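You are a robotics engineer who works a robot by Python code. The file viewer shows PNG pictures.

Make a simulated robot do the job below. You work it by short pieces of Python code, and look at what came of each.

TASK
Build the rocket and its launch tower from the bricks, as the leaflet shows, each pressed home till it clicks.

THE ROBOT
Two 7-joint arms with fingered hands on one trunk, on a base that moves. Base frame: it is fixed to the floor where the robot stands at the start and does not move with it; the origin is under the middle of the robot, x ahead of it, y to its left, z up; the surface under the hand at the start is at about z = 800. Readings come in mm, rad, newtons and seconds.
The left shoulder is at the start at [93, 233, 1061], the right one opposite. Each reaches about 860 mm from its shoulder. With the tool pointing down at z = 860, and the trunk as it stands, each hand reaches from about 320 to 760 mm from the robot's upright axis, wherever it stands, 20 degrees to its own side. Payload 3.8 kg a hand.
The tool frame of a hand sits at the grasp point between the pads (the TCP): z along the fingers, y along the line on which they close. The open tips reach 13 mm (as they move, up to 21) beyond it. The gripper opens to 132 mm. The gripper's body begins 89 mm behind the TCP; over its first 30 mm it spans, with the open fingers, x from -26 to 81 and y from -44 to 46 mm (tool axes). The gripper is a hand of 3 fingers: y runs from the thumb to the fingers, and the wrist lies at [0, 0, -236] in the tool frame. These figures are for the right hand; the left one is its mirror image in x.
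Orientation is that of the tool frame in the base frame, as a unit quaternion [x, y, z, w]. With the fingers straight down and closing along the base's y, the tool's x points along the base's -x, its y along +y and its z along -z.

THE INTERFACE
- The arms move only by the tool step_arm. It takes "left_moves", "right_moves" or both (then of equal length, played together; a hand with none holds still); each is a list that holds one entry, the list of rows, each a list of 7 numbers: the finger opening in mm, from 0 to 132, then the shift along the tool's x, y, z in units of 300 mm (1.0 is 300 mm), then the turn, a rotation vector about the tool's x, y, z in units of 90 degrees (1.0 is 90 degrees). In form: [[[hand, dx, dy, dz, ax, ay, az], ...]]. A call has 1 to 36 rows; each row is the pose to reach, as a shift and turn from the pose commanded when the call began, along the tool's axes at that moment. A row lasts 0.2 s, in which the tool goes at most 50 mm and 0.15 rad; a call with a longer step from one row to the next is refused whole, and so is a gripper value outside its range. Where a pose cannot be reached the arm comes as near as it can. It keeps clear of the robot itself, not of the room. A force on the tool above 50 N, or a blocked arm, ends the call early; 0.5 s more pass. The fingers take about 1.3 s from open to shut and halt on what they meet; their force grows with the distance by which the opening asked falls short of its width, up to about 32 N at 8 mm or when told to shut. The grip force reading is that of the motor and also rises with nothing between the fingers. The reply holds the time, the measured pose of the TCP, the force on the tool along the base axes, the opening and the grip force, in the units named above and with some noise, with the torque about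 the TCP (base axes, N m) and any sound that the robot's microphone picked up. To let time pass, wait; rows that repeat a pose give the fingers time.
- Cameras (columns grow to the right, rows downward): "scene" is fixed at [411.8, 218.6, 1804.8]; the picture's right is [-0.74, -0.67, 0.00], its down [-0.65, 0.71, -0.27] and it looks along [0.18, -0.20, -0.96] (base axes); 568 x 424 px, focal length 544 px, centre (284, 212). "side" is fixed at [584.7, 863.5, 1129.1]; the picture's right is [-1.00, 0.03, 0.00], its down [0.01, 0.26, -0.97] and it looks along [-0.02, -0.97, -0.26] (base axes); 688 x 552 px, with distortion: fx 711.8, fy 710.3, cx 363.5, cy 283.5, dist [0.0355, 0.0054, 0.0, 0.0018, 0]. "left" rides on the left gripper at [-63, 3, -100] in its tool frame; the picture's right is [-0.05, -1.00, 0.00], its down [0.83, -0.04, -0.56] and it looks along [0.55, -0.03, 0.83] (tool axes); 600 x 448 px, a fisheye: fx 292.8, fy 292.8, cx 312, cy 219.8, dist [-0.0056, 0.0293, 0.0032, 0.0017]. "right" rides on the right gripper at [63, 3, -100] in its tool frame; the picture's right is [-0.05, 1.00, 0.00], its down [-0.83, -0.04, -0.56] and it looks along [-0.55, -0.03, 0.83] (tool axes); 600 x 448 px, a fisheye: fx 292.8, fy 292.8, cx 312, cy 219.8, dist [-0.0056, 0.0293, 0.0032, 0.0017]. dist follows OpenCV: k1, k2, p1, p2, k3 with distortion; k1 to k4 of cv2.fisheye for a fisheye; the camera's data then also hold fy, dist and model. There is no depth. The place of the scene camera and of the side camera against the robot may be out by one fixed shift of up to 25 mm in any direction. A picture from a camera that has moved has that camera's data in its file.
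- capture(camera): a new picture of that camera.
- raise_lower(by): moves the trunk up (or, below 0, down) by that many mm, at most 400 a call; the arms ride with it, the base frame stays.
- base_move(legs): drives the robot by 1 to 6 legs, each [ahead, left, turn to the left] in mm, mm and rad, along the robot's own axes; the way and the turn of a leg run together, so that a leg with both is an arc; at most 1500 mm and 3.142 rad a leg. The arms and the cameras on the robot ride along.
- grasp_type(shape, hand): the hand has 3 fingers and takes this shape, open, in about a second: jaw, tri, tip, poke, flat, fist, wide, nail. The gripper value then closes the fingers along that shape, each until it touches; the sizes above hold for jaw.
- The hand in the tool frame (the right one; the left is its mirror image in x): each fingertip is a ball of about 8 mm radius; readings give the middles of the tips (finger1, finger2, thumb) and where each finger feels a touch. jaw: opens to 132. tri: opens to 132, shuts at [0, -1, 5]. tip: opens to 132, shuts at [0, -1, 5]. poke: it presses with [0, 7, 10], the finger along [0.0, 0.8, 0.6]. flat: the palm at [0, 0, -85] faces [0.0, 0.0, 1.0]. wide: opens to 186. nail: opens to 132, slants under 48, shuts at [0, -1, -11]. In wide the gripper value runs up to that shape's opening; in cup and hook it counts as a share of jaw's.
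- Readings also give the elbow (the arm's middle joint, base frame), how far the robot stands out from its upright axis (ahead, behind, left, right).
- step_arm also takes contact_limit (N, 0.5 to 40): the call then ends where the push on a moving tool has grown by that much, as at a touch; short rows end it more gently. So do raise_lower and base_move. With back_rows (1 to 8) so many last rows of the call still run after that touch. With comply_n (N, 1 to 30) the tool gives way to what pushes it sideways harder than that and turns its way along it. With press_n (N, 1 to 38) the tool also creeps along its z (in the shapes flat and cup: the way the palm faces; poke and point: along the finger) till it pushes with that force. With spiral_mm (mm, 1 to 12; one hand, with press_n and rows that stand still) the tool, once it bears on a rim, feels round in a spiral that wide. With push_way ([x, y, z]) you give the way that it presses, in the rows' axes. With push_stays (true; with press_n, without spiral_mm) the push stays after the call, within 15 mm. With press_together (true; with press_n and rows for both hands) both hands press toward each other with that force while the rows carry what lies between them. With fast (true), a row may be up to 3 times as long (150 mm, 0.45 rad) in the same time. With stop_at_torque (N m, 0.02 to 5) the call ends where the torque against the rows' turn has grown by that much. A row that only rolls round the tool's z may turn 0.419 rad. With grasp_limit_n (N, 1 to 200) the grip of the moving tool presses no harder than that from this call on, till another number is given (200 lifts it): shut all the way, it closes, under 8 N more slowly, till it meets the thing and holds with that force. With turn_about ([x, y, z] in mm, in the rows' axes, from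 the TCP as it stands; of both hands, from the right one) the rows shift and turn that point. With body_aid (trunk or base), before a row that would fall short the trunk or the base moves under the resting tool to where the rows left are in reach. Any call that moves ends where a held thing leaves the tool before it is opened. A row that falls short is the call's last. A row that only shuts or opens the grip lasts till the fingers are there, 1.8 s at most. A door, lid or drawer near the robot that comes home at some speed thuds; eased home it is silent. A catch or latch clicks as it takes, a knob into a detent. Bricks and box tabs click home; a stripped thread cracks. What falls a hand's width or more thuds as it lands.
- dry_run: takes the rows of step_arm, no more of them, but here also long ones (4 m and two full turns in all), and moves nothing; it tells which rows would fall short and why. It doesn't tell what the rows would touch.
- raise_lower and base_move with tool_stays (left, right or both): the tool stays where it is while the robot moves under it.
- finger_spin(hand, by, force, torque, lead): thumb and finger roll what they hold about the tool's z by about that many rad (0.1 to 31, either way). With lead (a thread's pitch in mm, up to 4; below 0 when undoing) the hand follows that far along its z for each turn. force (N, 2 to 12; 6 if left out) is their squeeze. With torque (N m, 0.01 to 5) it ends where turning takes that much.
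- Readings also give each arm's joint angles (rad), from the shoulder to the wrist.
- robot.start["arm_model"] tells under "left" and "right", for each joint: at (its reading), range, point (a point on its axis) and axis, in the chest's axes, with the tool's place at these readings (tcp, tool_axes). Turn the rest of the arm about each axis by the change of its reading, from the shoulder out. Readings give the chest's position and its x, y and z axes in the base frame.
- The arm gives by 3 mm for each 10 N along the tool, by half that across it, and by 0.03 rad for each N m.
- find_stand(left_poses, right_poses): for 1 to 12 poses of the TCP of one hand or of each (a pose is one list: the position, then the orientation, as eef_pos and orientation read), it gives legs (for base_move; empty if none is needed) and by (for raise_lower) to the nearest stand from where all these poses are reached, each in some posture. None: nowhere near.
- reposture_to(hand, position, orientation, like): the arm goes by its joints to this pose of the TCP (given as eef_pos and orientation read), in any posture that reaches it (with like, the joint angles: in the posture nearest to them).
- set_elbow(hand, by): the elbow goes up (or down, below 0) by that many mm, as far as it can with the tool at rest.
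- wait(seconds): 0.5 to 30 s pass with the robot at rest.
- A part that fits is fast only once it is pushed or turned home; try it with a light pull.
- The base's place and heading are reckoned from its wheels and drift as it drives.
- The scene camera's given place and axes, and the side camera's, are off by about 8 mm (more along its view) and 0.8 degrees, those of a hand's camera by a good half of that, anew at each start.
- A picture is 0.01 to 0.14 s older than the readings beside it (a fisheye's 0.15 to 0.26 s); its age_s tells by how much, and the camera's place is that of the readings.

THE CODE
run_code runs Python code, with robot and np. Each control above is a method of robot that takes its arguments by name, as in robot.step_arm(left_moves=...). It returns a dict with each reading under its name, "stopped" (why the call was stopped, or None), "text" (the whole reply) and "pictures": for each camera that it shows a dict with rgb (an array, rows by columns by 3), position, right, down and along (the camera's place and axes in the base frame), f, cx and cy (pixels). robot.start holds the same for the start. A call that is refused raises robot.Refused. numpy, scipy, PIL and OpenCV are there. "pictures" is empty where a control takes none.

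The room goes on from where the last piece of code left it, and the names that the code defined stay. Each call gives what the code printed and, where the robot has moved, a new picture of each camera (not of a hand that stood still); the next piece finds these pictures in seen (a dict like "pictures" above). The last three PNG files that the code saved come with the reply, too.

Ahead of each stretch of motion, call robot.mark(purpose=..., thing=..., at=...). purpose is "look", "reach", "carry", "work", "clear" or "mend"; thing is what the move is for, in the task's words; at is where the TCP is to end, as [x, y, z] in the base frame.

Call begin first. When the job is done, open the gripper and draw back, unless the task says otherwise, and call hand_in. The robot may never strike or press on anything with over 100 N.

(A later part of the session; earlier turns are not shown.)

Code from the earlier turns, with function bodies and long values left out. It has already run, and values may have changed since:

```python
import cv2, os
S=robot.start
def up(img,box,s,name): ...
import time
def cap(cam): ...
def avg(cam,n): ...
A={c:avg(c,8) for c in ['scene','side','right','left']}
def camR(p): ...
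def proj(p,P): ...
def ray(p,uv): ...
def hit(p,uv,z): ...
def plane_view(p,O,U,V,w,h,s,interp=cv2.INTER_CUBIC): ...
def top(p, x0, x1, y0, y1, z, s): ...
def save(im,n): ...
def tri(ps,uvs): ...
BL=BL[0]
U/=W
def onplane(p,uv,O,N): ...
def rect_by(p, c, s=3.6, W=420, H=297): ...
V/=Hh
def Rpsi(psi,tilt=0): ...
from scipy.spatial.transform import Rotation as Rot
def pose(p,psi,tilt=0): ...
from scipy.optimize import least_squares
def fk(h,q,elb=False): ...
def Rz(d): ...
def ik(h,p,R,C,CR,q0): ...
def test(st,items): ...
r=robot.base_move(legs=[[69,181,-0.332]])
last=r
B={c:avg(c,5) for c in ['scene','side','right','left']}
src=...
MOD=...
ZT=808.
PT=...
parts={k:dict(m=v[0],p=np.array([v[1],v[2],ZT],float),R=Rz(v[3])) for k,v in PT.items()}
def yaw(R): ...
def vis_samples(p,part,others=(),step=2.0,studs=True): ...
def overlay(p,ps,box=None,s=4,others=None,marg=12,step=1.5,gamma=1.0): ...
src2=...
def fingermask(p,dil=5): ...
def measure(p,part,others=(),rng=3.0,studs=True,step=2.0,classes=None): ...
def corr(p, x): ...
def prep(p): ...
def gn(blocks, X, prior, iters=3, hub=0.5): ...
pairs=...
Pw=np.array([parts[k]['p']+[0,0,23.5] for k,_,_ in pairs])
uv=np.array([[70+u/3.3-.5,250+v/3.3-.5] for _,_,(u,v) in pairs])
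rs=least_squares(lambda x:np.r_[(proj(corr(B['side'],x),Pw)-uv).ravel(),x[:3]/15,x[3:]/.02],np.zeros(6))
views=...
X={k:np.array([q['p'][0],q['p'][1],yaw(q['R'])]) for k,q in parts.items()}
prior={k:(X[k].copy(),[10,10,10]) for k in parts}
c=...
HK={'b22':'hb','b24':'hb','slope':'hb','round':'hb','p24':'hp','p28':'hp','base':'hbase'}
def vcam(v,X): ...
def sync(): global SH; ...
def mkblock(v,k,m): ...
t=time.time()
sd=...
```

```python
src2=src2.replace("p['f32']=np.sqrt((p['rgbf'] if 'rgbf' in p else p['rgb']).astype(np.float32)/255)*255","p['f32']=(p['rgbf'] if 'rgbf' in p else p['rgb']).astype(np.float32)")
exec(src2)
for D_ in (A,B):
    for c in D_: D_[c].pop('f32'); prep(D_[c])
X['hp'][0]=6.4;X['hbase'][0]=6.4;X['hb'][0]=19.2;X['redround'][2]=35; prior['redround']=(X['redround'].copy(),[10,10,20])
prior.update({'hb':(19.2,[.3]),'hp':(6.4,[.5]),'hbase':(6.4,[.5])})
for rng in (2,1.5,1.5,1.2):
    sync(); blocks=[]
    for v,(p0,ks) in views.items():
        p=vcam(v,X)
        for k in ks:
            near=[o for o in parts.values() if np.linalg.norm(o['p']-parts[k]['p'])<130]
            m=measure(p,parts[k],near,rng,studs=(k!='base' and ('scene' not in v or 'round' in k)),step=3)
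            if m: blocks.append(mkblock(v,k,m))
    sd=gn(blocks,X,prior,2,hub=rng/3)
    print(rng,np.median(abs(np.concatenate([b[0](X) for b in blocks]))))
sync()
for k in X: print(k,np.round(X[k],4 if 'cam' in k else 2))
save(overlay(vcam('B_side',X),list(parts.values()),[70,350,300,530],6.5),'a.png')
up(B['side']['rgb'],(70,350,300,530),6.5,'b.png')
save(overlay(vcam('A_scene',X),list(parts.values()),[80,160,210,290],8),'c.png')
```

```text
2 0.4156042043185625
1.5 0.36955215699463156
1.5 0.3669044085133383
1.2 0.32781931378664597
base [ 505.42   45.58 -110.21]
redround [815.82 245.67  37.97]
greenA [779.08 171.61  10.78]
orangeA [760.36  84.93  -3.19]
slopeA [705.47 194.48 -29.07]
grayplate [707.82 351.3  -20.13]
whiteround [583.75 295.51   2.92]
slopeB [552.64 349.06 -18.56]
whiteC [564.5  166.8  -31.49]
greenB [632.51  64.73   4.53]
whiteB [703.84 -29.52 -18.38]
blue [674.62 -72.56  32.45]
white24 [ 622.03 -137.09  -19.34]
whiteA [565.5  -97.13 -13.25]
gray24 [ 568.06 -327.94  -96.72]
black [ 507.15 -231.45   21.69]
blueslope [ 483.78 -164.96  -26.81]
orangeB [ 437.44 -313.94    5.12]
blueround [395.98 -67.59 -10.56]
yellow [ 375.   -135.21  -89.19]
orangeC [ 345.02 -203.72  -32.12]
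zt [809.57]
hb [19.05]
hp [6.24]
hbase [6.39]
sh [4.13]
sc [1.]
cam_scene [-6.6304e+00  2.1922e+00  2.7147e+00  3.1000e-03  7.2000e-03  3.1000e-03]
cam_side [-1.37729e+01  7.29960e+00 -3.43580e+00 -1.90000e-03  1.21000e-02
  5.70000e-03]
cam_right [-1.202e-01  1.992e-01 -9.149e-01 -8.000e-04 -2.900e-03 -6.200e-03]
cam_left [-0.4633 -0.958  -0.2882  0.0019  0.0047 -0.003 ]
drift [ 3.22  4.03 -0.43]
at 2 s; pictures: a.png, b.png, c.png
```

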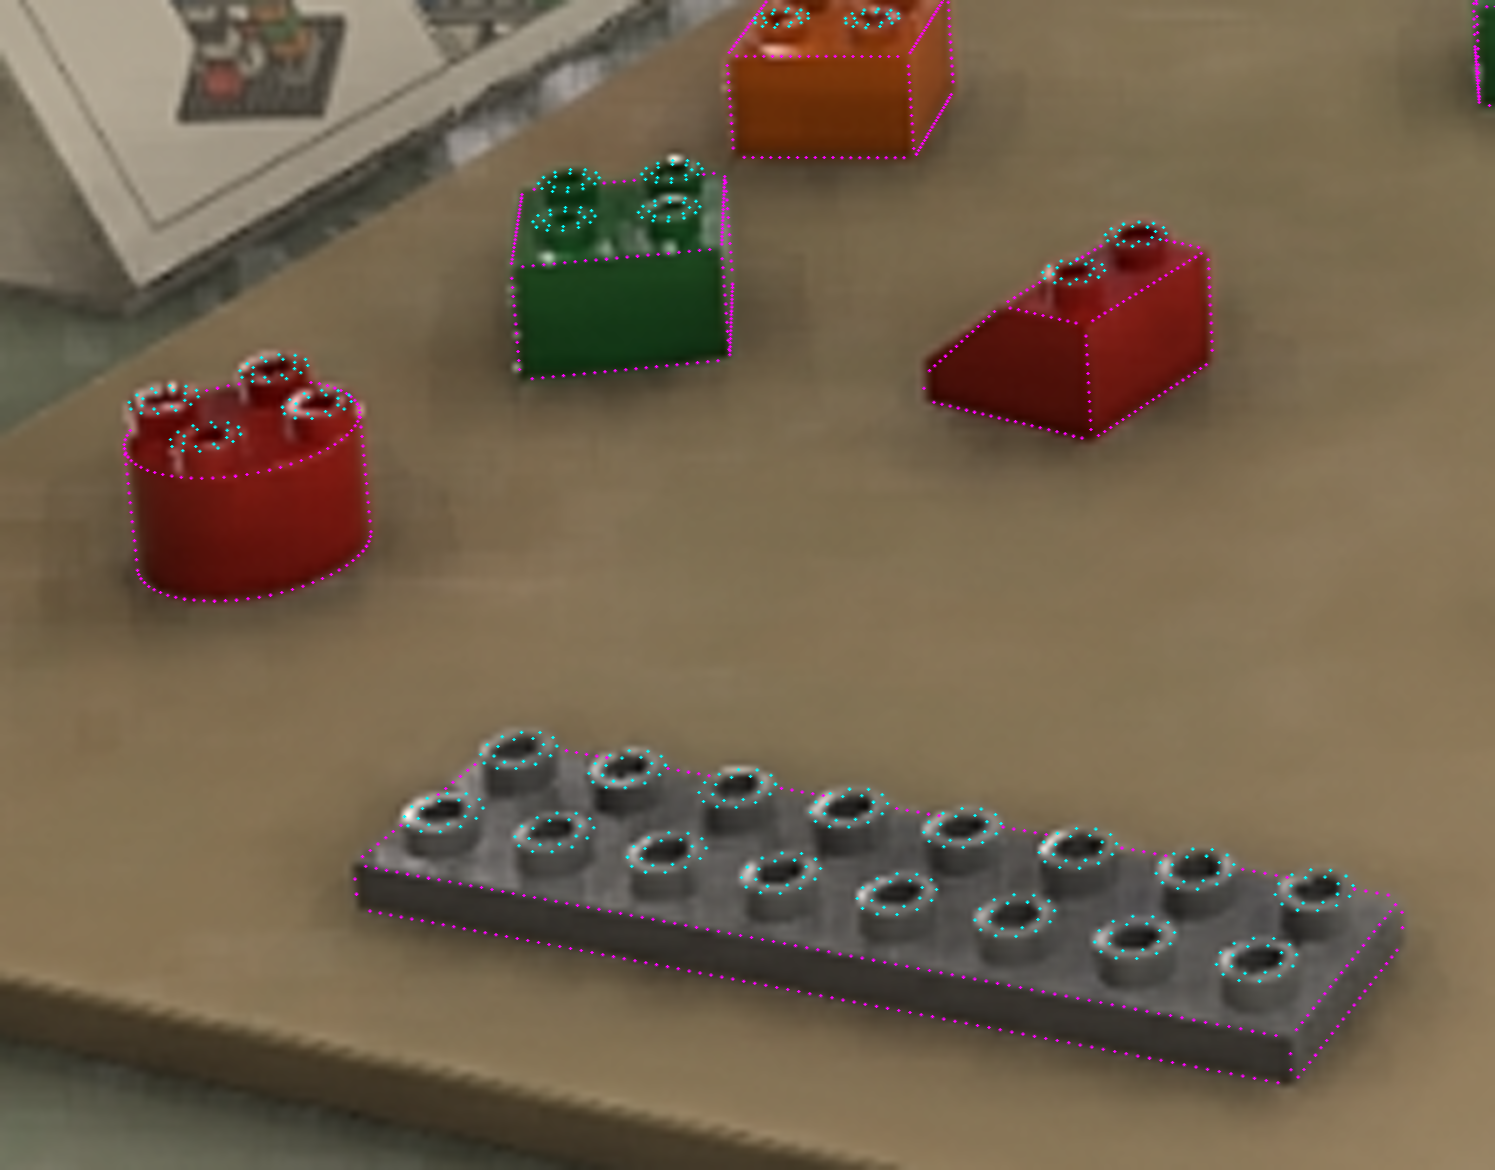

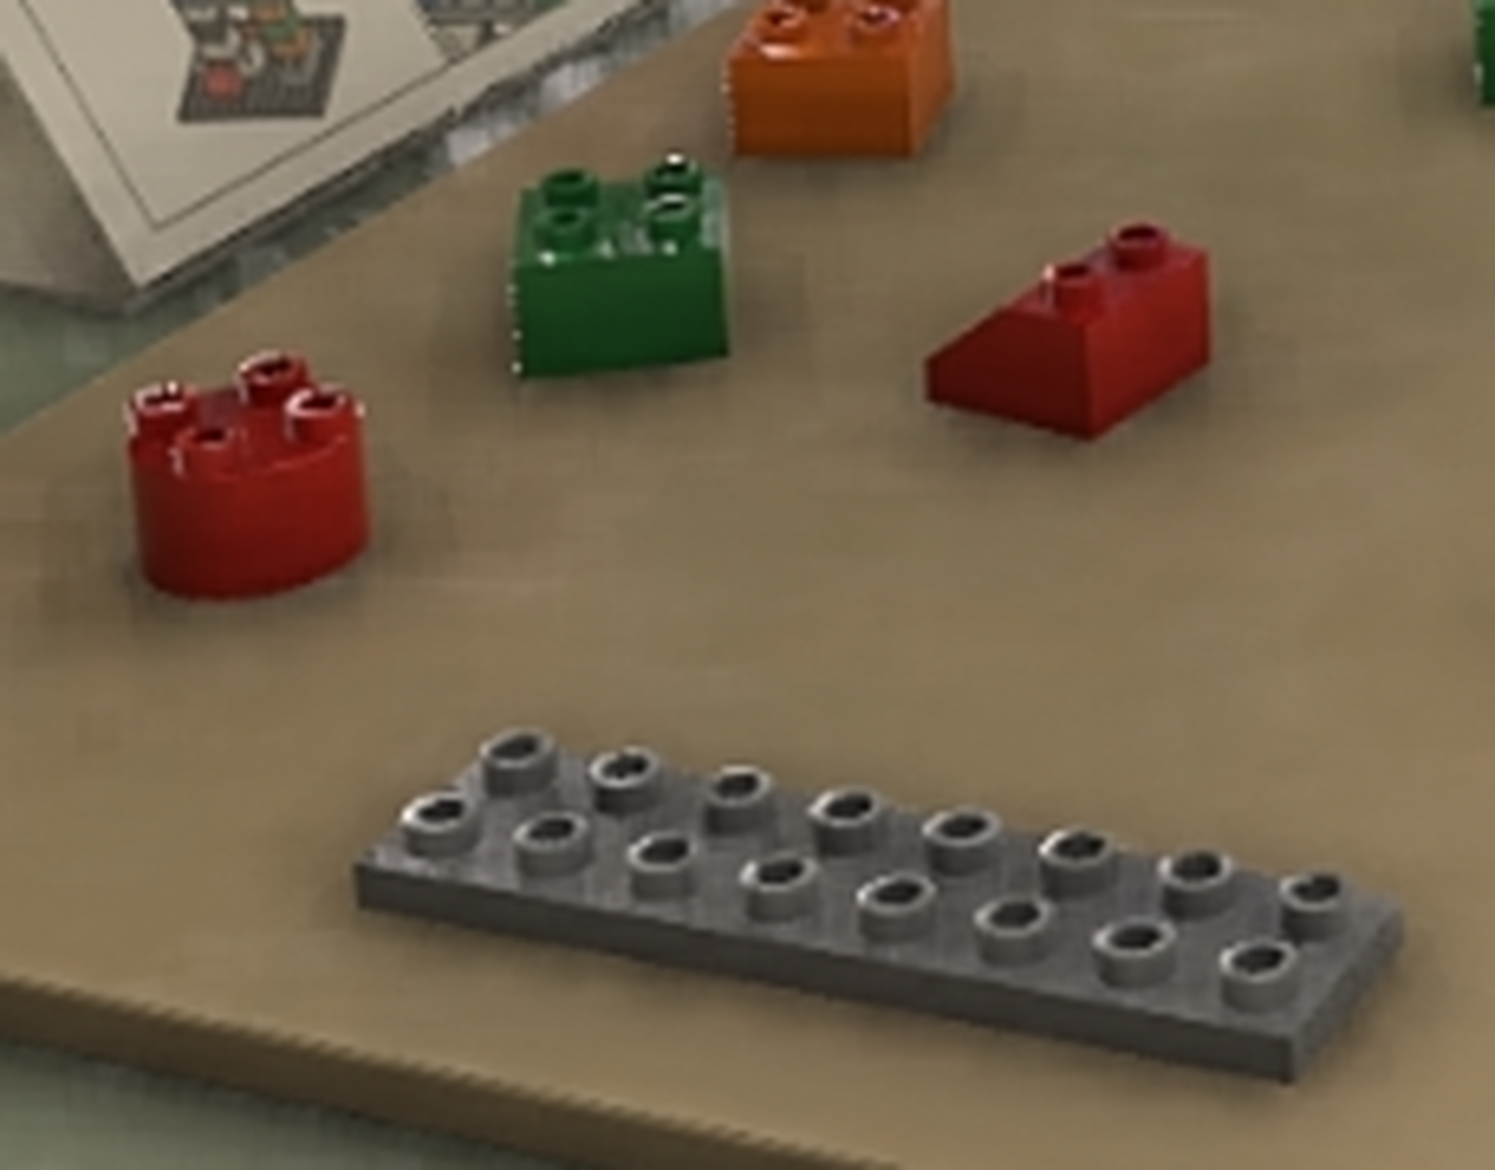

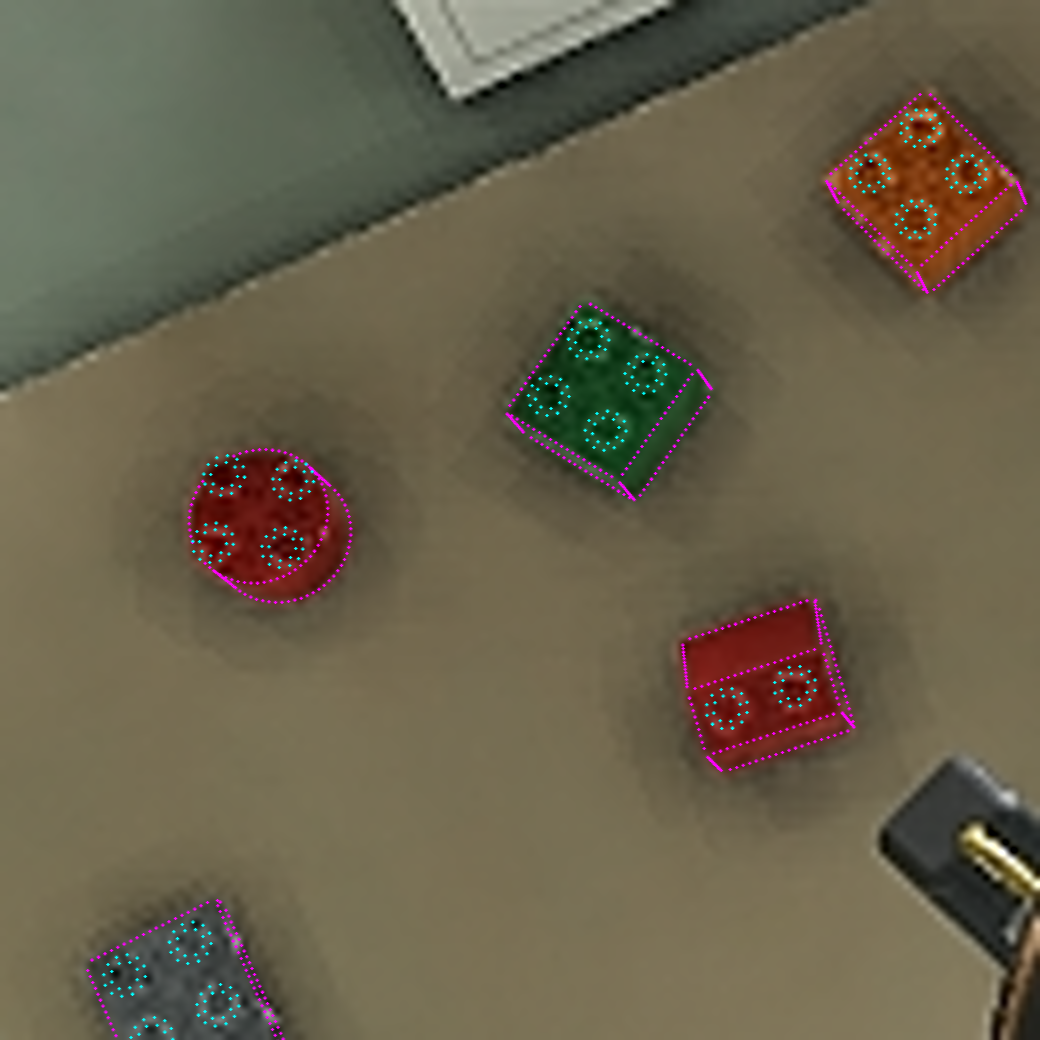

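```python
src3='''
from scipy.spatial.transform import Slerp
from scipy.interpolate import splprep, splev
LOG=[]
def tp(h,r=None):
    r=r or last
    return np.array(r[h+'_eef_pos'],float),Rot.from_quat(r[h+'_orientation']).as_matrix()
def psi_of(R): return np.degrees(np.arctan2(-R[0,1],R[1,1]))
# the tool's pose from the hand camera's place (finer than the quaternion's three decimals)
MOUNT={}
def tool_from_cam(h,p):
    Rm,tm=MOUNT[h]; u,_,vt=np.linalg.svd(camR(p).T); R=(u@vt)@Rm.T
    return np.array(p['position'])-R@tm,R
def smooth_path(pts,rad=40,n=400):
    pts=[np.array(p,float) for p in pts]; out=[pts[0]]
    for i in range(1,len(pts)-1):
        a,b,c=pts[i-1],pts[i],pts[i+1]; la=np.linalg.norm(a-b); lc=np.linalg.norm(c-b)
        if la<1e-6 or lc<1e-6: continue
        p0=b+(a-b)/la*min(rad,la*(.8 if i==1 else .5)); p2=b+(c-b)/lc*min(rad,lc*(.8 if i==len(pts)-2 else .5))
        for t in np.linspace(0,1,12): out.append((1-t)**2*p0+2*t*(1-t)*b+t*t*p2)
    out.append(pts[-1]); out=np.array(out); s=np.r_[0,np.cumsum(np.linalg.norm(np.diff(out,axis=0),axis=1)+1e-9)]
    return s,out
def ease(n):
    v=np.array([min(1,(i+.8)/2.2,(n-i-.4)/2.2) for i in range(n)]); v=np.maximum(v,.05); return np.cumsum(v)/v.sum()
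def plan(h,pts,R1=None,g=None,turn=None,rot=(0,1),grip=(0,1),n=None,vmax=42,rad=40):
    # pts: way points after the present place; turn: degrees about the base's z if more than the short way
    p0,R0=tp(h); R1=R0 if R1 is None else R1
    g0=GR[h]; g=g0 if g is None else g
    s,P=smooth_path([p0]+list(pts),rad)
    if turn is None:
        D=R1@R0.T; turn=np.degrees(np.arctan2(D[1,0]-D[0,1],D[0,0]+D[1,1]))
    rest=Rot.from_matrix((Rz(turn)@R0).T@R1).as_rotvec()
    def make(n):
        e=ease(n); rows=[]; W=[]
        for i,f in enumerate(e):
            p=np.array([np.interp(f*s[-1],s,P[:,k]) for k in range(3)])
            fr=np.clip((f-rot[0])/(rot[1]-rot[0]),0,1); fg=np.clip((f-grip[0])/(grip[1]-grip[0]),0,1)
            R=Rz(turn*fr)@R0@Rot.from_rotvec(rest*fr).as_matrix(); W.append((p,R))
            rows.append([float(g0+(g-g0)*fg)]+list(R0.T@(p-p0)/300)+list(Rot.from_matrix(R0.T@R).as_rotvec()/(np.pi/2)))
        W=[(p0,R0)]+W
        dp=max(np.linalg.norm(b[0]-a[0]) for a,b in zip(W,W[1:])); dr=max(np.linalg.norm(Rot.from_matrix(a[1].T@b[1]).as_rotvec()) for a,b in zip(W,W[1:]))
        return [[float(v) for v in r] for r in rows],dp,dr
    if n: return make(n)[0]
    for n in range(2,37):
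        rows,dp,dr=make(n)
        if dp<=vmax and dr<=.145 and abs(g-g0)/(n*(grip[1]-grip[0]))<=20: return rows
    raise Exception('too long')
def brief(r,hs=('left','right')):
    o=[]
    for h in hs:
        p,R=tp(h,r); o.append(f"{h} p={p} psi={psi_of(R):.1f} z={np.round(R[:2,2],3)} F={r[h+'_ft_force']} M={r[h+'_moment']} gap={r[h+'_finger_gap']} grip={r[h+'_grasp_force']} tips={r[h+'_fingertips']} q={r[h+'_joint angles']}")
    ex=[l for l in r['text'].splitlines() if not any(l.startswith(k) for k in [x+'_'+y for x in('left','right') for y in('eef_pos','orientation','ft_force:','moment:','finger_gap','grasp_force','shape','fingertips','joint','elbow')]+['trunk','robot x','stands','chest'])]
    print('\\n'.join(o+ex))
def step(left=None,right=None,quiet=False,**kw):
    global last
    a={}
    if left is not None: a['left_moves']=[left]; GR['left']=left[-1][0]
    if right is not None: a['right_moves']=[right]; GR['right']=right[-1][0]
    last=robot.step_arm(**a,**kw); LOG.append({k:v for k,v in last.items() if k!='pictures'})
    if not quiet: brief(last,[h for h in('left','right') if h+'_moves' in a])
    return last
def go(h,pts,R1=None,g=None,kw={},quiet=False,**k): return step(**{h:plan(h,pts,R1,g,**k)},quiet=quiet,**kw)
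def both(L,R,dry=False,**kw):
    n=max(len(plan('left',**L)),len(plan('right',**R))); l=plan('left',**L,n=n); r=plan('right',**R,n=n)
    if dry: print(robot.dry_run(left_moves=[l],right_moves=[r])['text']); return
    return step(l,r,**kw)
def shape(h,s):
    global last
    last=robot.grasp_type(shape=s,hand=h); GR[h]=min(132.,last[h+'_finger_gap']); brief(last,[h])
'''
exec(src3)
GR={'left':132.,'right':132.}
for h in ('left','right'):
    Rs=[];ts=[]
    for r_ in (S,last):
        p,R=tp(h,r_); c=r_['pictures'][h]; Rs.append(R.T@camR(c).T); ts.append(R.T@(np.array(c['position'])-p))
    print(h,np.round(Rs,4),np.round(ts,2))
robot.mark(purpose="reach",thing="red slope",at=[705,194,880])
shape('left','tip')
```

```text
Traceback (most recent call last):
  File "code12", line 77, in <module>
    p,R=tp(h,r_); c=r_['pictures'][h]; Rs.append(R.T@camR(c).T); ts.append(R.T@(np.array(c['position'])-p))
                    ~~~~~~~~~~~~~~^^^
KeyError: 'left'
at 2 s; pictures: none, as the robot has not moved
```

```python
for h in ('left','right'):
    Rs=[];ts=[]
    for r_,c in ((S,A[h]),(last,B[h])):
        p,R=tp(h,r_); Rs.append(R.T@camR(c).T); ts.append(R.T@(np.array(c['position'])-p))
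    print(h,np.round(Rs,4),np.round(ts,2))
robot.mark(purpose="reach",thing="red slope",at=[705,194,880])
shape('left','tip')
```

```text
left [[[-5.080e-02  8.313e-01  5.536e-01]
  [-9.987e-01 -4.260e-02 -2.750e-02]
  [ 7.000e-04 -5.542e-01  8.323e-01]]

 [[-5.310e-02  8.327e-01  5.513e-01]
  [-9.985e-01 -4.360e-02 -3.030e-02]
  [-1.100e-03 -5.522e-01  8.338e-01]]] [[ -62.4     3.2  -102.52]
 [ -62.67    1.35 -102.55]]
right [[[-5.060e-02 -8.303e-01 -5.550e-01]
  [ 9.987e-01 -4.160e-02 -2.870e-02]
  [ 7.000e-04 -5.557e-01  8.314e-01]]

 [[-5.140e-02 -8.300e-01 -5.553e-01]
  [ 9.987e-01 -4.210e-02 -2.940e-02]
  [ 1.000e-03 -5.561e-01  8.312e-01]]] [[  63.2     2.37 -100.4 ]
 [  62.57    1.7  -100.28]]
left p=[ 613.7  199.2 1088.9] psi=-18.9 z=[ 0.002 -0.002] F=[-0.6, 0.4, 1.0] M=[0.01, 0.02, 0.01] gap=131.9 grip=0.2 tips=[[-12.6, 75.1, 5.2], [11.7, 73.6, 5.8], [-0.1, -74.8, 3.9]] q=[2.347, 1.234, -1.112, 1.635, -1.14, 2.011, -0.503]
clock: 3.0
at 3 s; pictures: scene, side
```

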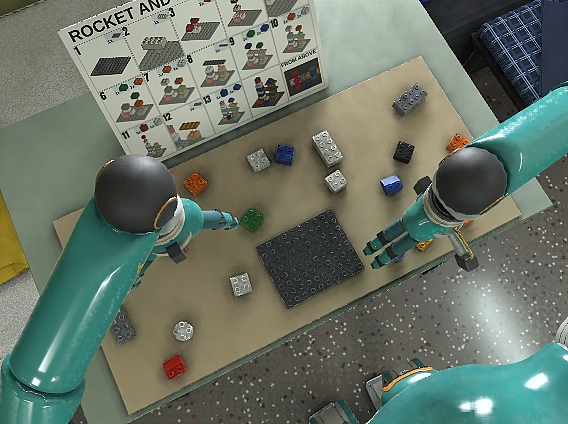

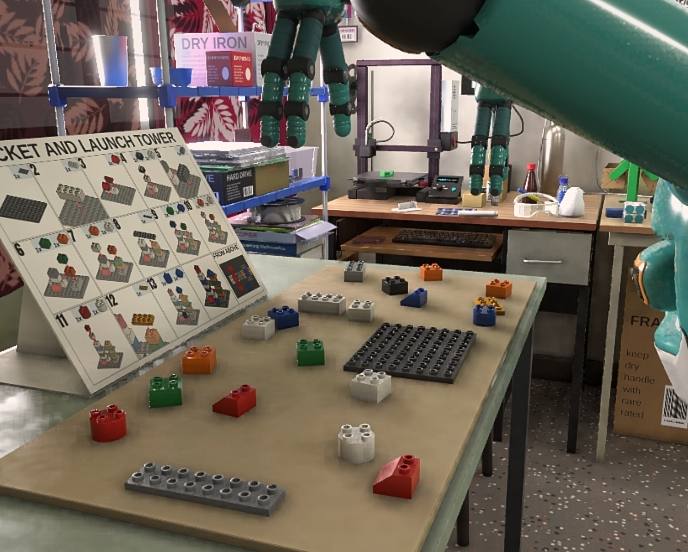

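```python
print(last['text'])
for h in ('left','right'):
    print(B[h]['position'],B[h]['along'],B[h]['right'])
    p=cap(h); print(p['position'],p['along'],p['right'])
    d=p['rgb'].astype(np.float32).mean(2); e=B[h]['rgbf'].mean(2)
    print(cv2.phaseCorrelate(e[40:220,200:450].copy(),d[40:220,200:450].copy()))
d=robot.dry_run(left_moves=[[[132,0,0,0,0,0,0]]]); print(d['text'])
```

```text
clock: 3.0
left_eef_pos: [613.7, 199.2, 1088.9]
left_orientation: [0.164, 0.986, -0.001, 0.001]
left_ft_force: [-0.6, 0.4, 1.0]
left_moment: [0.01, 0.02, 0.01]
left_finger_gap: 131.9
left_grasp_force: 0.2
left_shape: tip
left_fingertips: [[-12.6, 75.1, 5.2], [11.7, 73.6, 5.8], [-0.1, -74.8, 3.9]]
left_joint angles: [2.347, 1.234, -1.112, 1.635, -1.14, 2.011, -0.503]
left_elbow: [541.9, 455.9, 1186.0]
right_eef_pos: [395.6, -56.5, 1010.5]
right_orientation: [0.165, 0.986, 0.001, 0.0]
right_ft_force: [-0.8, 0.3, 0.8]
right_moment: [0.0, -0.04, 0.03]
right_finger_gap: 132.0
right_grasp_force: 0.0
right_shape: jaw
right_fingertips: [[11.8, 74.0, 5.4], [-11.6, 74.3, 4.9], [0.0, -74.9, 4.5]]
right_joint angles: [2.155, 1.094, -0.874, 2.162, 2.086, -1.874, 0.117]
right_elbow: [310.1, -323.0, 1142.3]
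trunk travel left (down, up): [-350.0, 132.0]
robot x, y, heading: [97.5, 165.7, -0.328]
stands out: [565.0, 280.0, 490.0, 465.0]
chest position: [141.0, 150.3, 1048.5]
chest axes: [[0.8266, -0.2839, -0.4859], [0.3248, 0.9458, -0.0001], [0.4596, -0.1578, 0.874]]
[ 675.3  182.7 1190.1] [-0.5344  0.1514 -0.8316] [-0.2749 -0.9614  0.0015]
[ 673.7  182.7 1190.2] [-0.5339  0.1525 -0.8317] [-2.757e-01 -9.613e-01  8.000e-04]
((0.3012481365081925, 1.5860960864135478), 0.7743428210788303)
[ 338.1  -32.3 1111.8] [ 0.5153 -0.208  -0.8314] [0.3756 0.9268 0.001 ]
[ 336.6  -32.2 1110.9] [ 0.5152 -0.2083 -0.8314] [3.753e-01 9.269e-01 3.000e-04]
((-0.717014171289037, -0.44692586111385424), 0.8419273918999566)
every row is in reach
left fingertips at the last pose, as now bent (base frame): [[649.0, 266.0, 1084.0], [627.0, 274.0, 1084.0], [590.0, 129.0, 1085.0]]
at 3 s; pictures: scene, side
```

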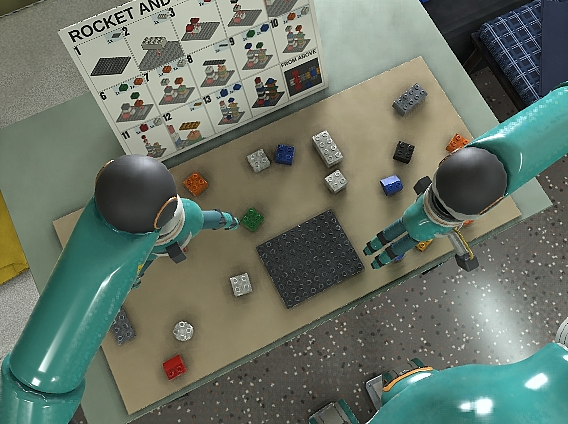

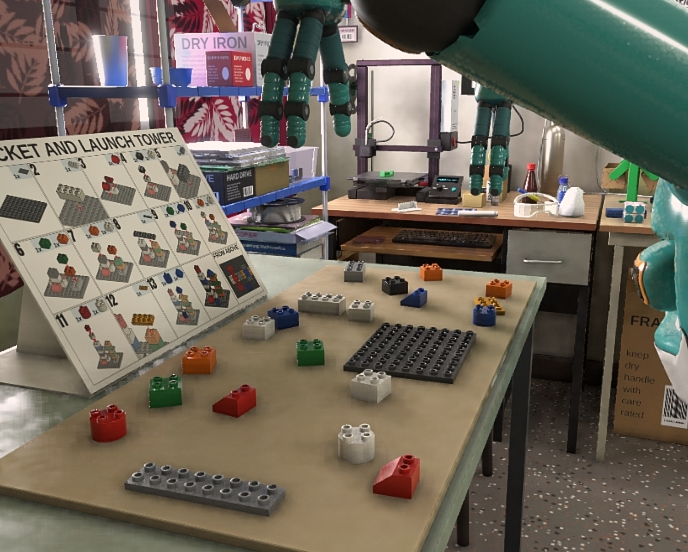

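```python
C1={h:avg(h,3) for h in ('left','right')}; C1r=last
w=parts['white24']; sA=parts['slopeA']
pr=w['p']*[1,1,0]+[0,0,878]; pl=(sA['p']+sA['R']@[4.5,0,0])*[1,1,0]+[0,0,878]
Lp=dict(pts=[pl+[-10,0,60],pl],R1=Rpsi(yaw(sA['R'])+180),g=52,turn=yaw(sA['R'])+180-psi_of(tp('left')[1]),rad=60)
Rp=dict(pts=[pr+[-40,10,50],pr],R1=Rpsi(yaw(w['R'])),g=52,rad=80)
both(Lp,Rp,dry=True)
robot.mark(purpose="reach",thing="white 2x4 brick",at=[float(v) for v in pr])
both(Lp,Rp)
print(pl,pr,last['robot x, y, heading'],last['chest position'])
```

```text
every row is in reach
left fingertips at the last pose, as now bent (base frame): [[663.0, 135.0, 872.0], [684.0, 123.0, 872.0], [746.0, 259.0, 873.0]]
right fingertips at the last pose, as now bent (base frame): [[636.0, -63.0, 874.0], [658.0, -71.0, 874.0], [597.0, -207.0, 875.0]]
left p=[709.1 193.3 877. ] psi=151.0 z=[-0.001  0.002] F=[1.2, -0.8, -0.2] M=[0.04, 0.01, -0.02] gap=52.4 grip=0.0 tips=[[-12.1, 34.1, 5.9], [12.7, 34.2, 4.7], [0.0, -35.3, 4.3]] q=[2.276, 1.194, -1.735, 1.569, -1.246, 1.395, 2.187]
right p=[ 622.4 -136.6  879.8] psi=-19.6 z=[0. 0.] F=[-0.4, -0.1, -0.2] M=[0.03, 0.0, 0.02] gap=52.0 grip=0.1 tips=[[12.1, 34.7, 5.3], [-12.2, 34.3, 4.7], [0.6, -35.2, 4.7]] q=[2.012, 0.867, -1.218, 1.363, 1.625, -1.67, -0.614]
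clock: 8.1
left joints allow a turn about the tool's z of: [5.236, -0.873]
right joints allow a turn about the tool's z of: [3.665, -2.269]
[709.4008526  192.29328355 878.        ] [ 622.02917492 -137.08555496  878.        ] [97.5, 165.7, -0.328] [139.7, 152.3, 1051.4]
at 8 s; pictures: scene, right, left, side
```

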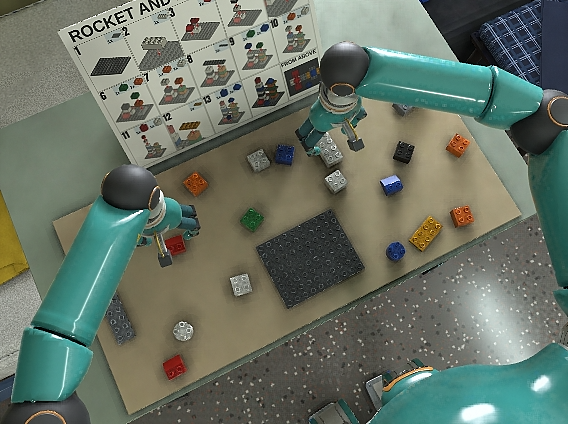

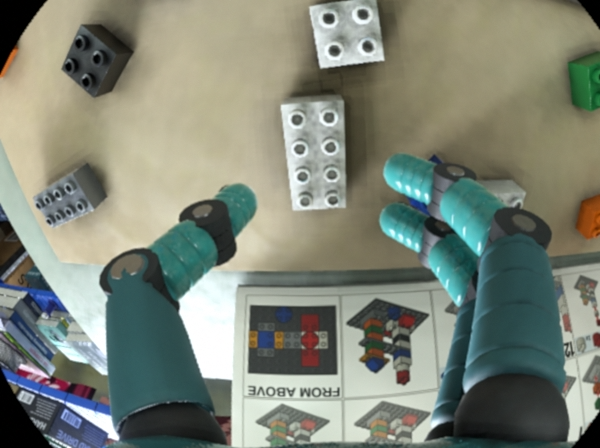

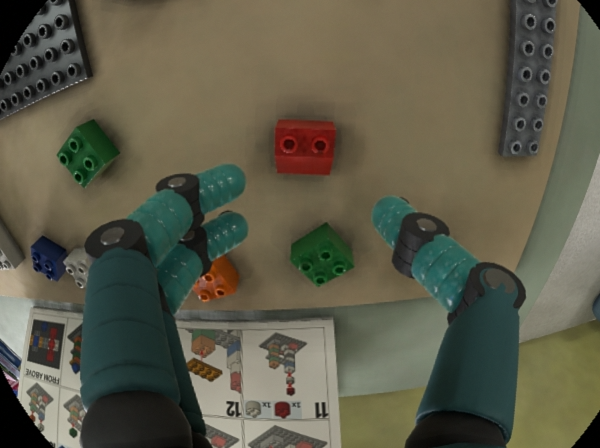

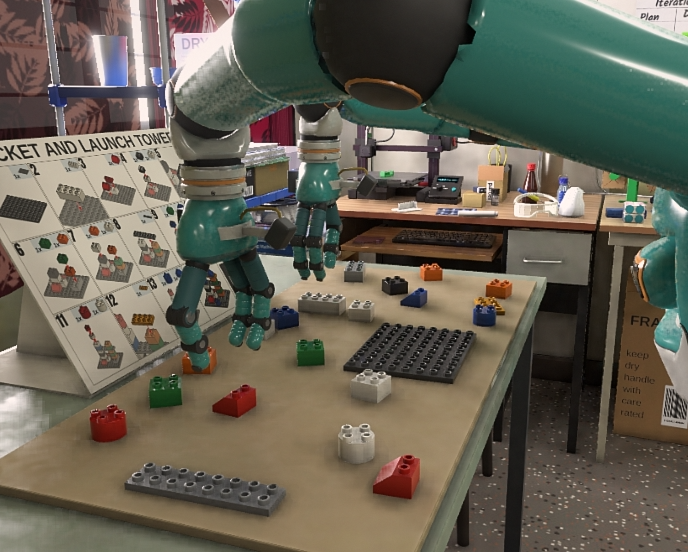

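```python
C2={h:avg(h,6) for h in ('left','right')}; C2r=last
def sharp(im,s=6,a=1.0):
    f=im.astype(np.float32); return np.clip(f+a*(f-cv2.GaussianBlur(f,(0,0),s)),0,255).astype(np.uint8)
save(sharp(plane_view(C2['right'],BL+V*100+U*245,U,-V,175,100,9,cv2.INTER_LANCZOS4),8,.8),'a.png')
im=plane_view(C2['left'],BL+V*100+U*0,U,-V,420,100,3.8,cv2.INTER_LANCZOS4)
save((255*(im/255.)**.7).astype(np.uint8),'b.png')
for h in C2: print(C2[h]['position'],last['pictures'][h]['position'],last['pictures'][h]['age_s'],C2[h]['age_s'])
```

```text
Traceback (most recent call last):
  File "code16", line 8, in <module>
    for h in C2: print(C2[h]['position'],last['pictures'][h]['position'],last['pictures'][h]['age_s'],C2[h]['age_s'])
                                         ~~~~~~~~~~~~~~~~^^^
KeyError: 'left'
at 8 s; pictures: a.png, b.png
```

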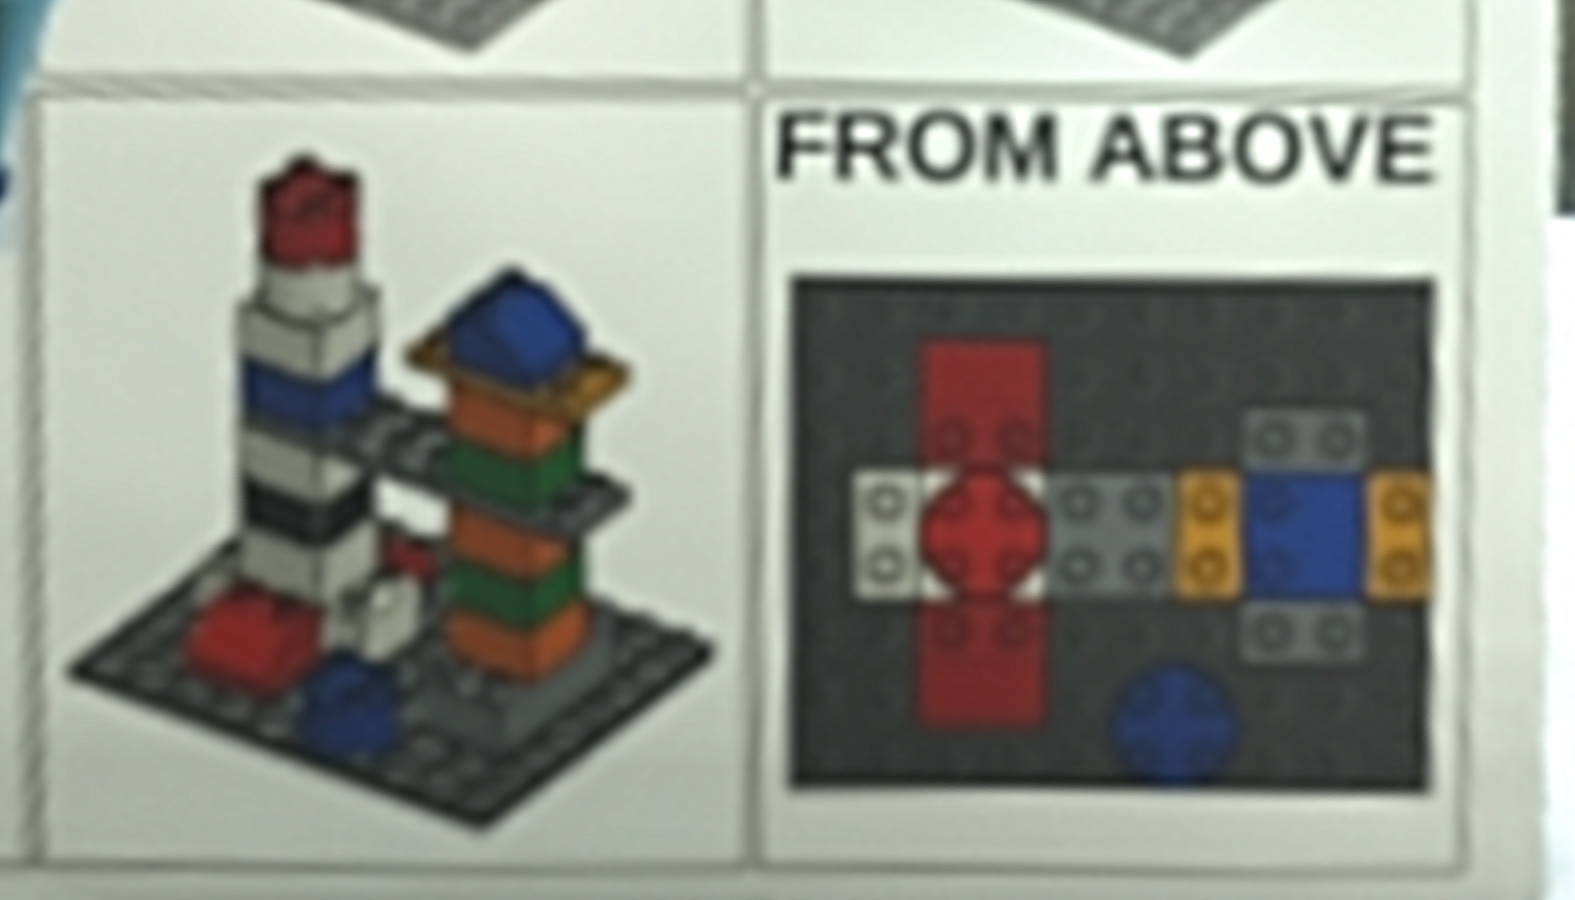

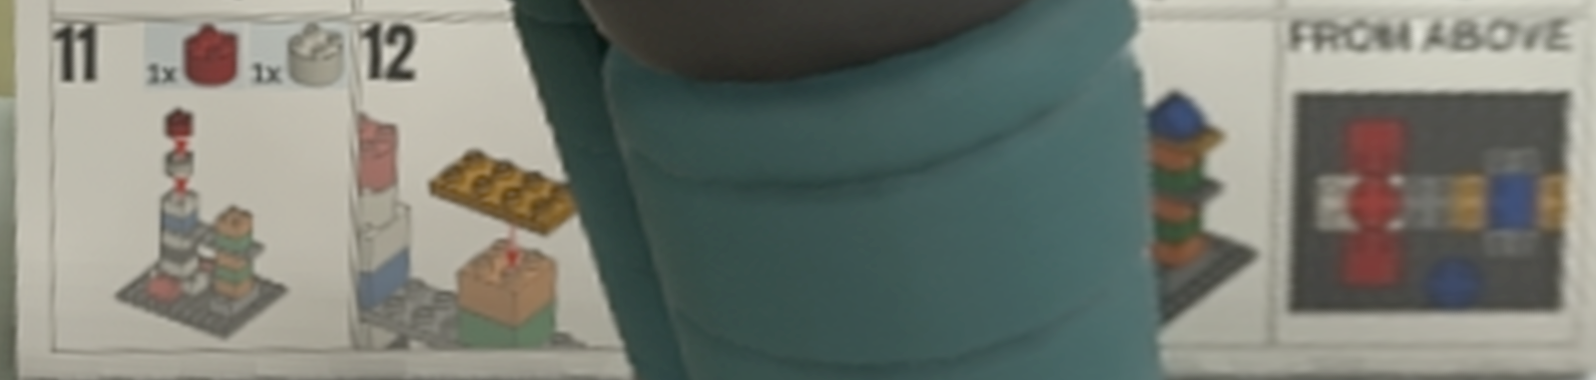

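```python
for h in ('left','right'):
    Rs=[];ts=[]
    for r_,c in ((S,A[h]),(r,B[h]),(C1r,C1[h]),(C2r,C2[h])):
        p,R=tp(h,r_); Rs.append(R.T@camR(c).T); ts.append(R.T@(np.array(c['position'])-p))
    Rm=Rot.from_matrix(Rs).mean().as_matrix()
    print(h,np.round(ts,2),np.round([Rot.from_matrix(Rm.T@x).as_rotvec() for x in Rs],4),np.round(Rm,4))
    MOUNT[h]=(Rm,np.mean(ts,0))
def toolcam(h,p,x=None):
    # the picture with its camera placed in the tool frame
    q=dict(p); q['position']=MOUNT[h][1].copy(); q['right'],q['down'],q['along']=MOUNT[h][0].T
    return corr(q,X['cam_'+h] if x is None else x)
def ballpts(c,ctr,r=8,n=40):
    d=np.array(ctr)-c; L=np.linalg.norm(d); d/=L; a=np.cross(d,[1,0,0]); a/=np.linalg.norm(a); b=np.cross(d,a)
    an=np.arange(n)*2*np.pi/n; return c+d*(L-r*r/L)+r*np.sqrt(1-r*r/L/L)*(np.outer(np.cos(an),a)+np.outer(np.sin(an),b))
def tipover(h,p,tips,box,s):
    q=toolcam(h,p); x0,y0,x1,y1=box
    im=np.ascontiguousarray(cv2.resize(p['rgb'][y0:y1,x0:x1],None,fx=s,fy=s,interpolation=cv2.INTER_CUBIC))
    for t in tips:
        for u,v in proj(q,ballpts(q['position'],t)): cv2.circle(im,(int((u-x0+.5)*s),int((v-y0+.5)*s)),1,(255,0,255),-1)
    return im
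save(np.vstack([tipover(h,C2[h],C2r[h+'_fingertips'],(170,140,470,270),5) for h in ('left','right')]),'a.png')
save(np.vstack([tipover(h,C1[h],C1r[h+'_fingertips'],(90,140,540,270),3.4) for h in ('left','right')]),'b.png')
```

```text
left [[ -62.4     3.2  -102.52]
 [ -62.67    1.35 -102.55]
 [ -62.34    3.64 -101.16]
 [ -62.71    4.7  -102.85]] [[-0.0001 -0.0006  0.0002]
 [ 0.0025  0.0022 -0.0008]
 [-0.0035 -0.0011  0.0004]
 [ 0.0011 -0.0004  0.0002]] [[-5.120e-02  8.313e-01  5.535e-01]
 [-9.987e-01 -4.280e-02 -2.820e-02]
 [ 3.000e-04 -5.542e-01  8.324e-01]]
right [[  63.2     2.37 -100.4 ]
 [  62.57    1.7  -100.28]
 [  63.73    3.97 -100.37]
 [  62.16    1.98  -98.4 ]] [[ 0.0006  0.0003 -0.0007]
 [ 0.0002 -0.0005 -0.0002]
 [ 0.0001 -0.0019  0.0008]
 [-0.0009  0.0021  0.0002]] [[-5.130e-02 -8.300e-01 -5.555e-01]
 [ 9.987e-01 -4.240e-02 -2.900e-02]
 [ 5.000e-04 -5.562e-01  8.310e-01]]
at 8 s; pictures: a.png, b.png
```

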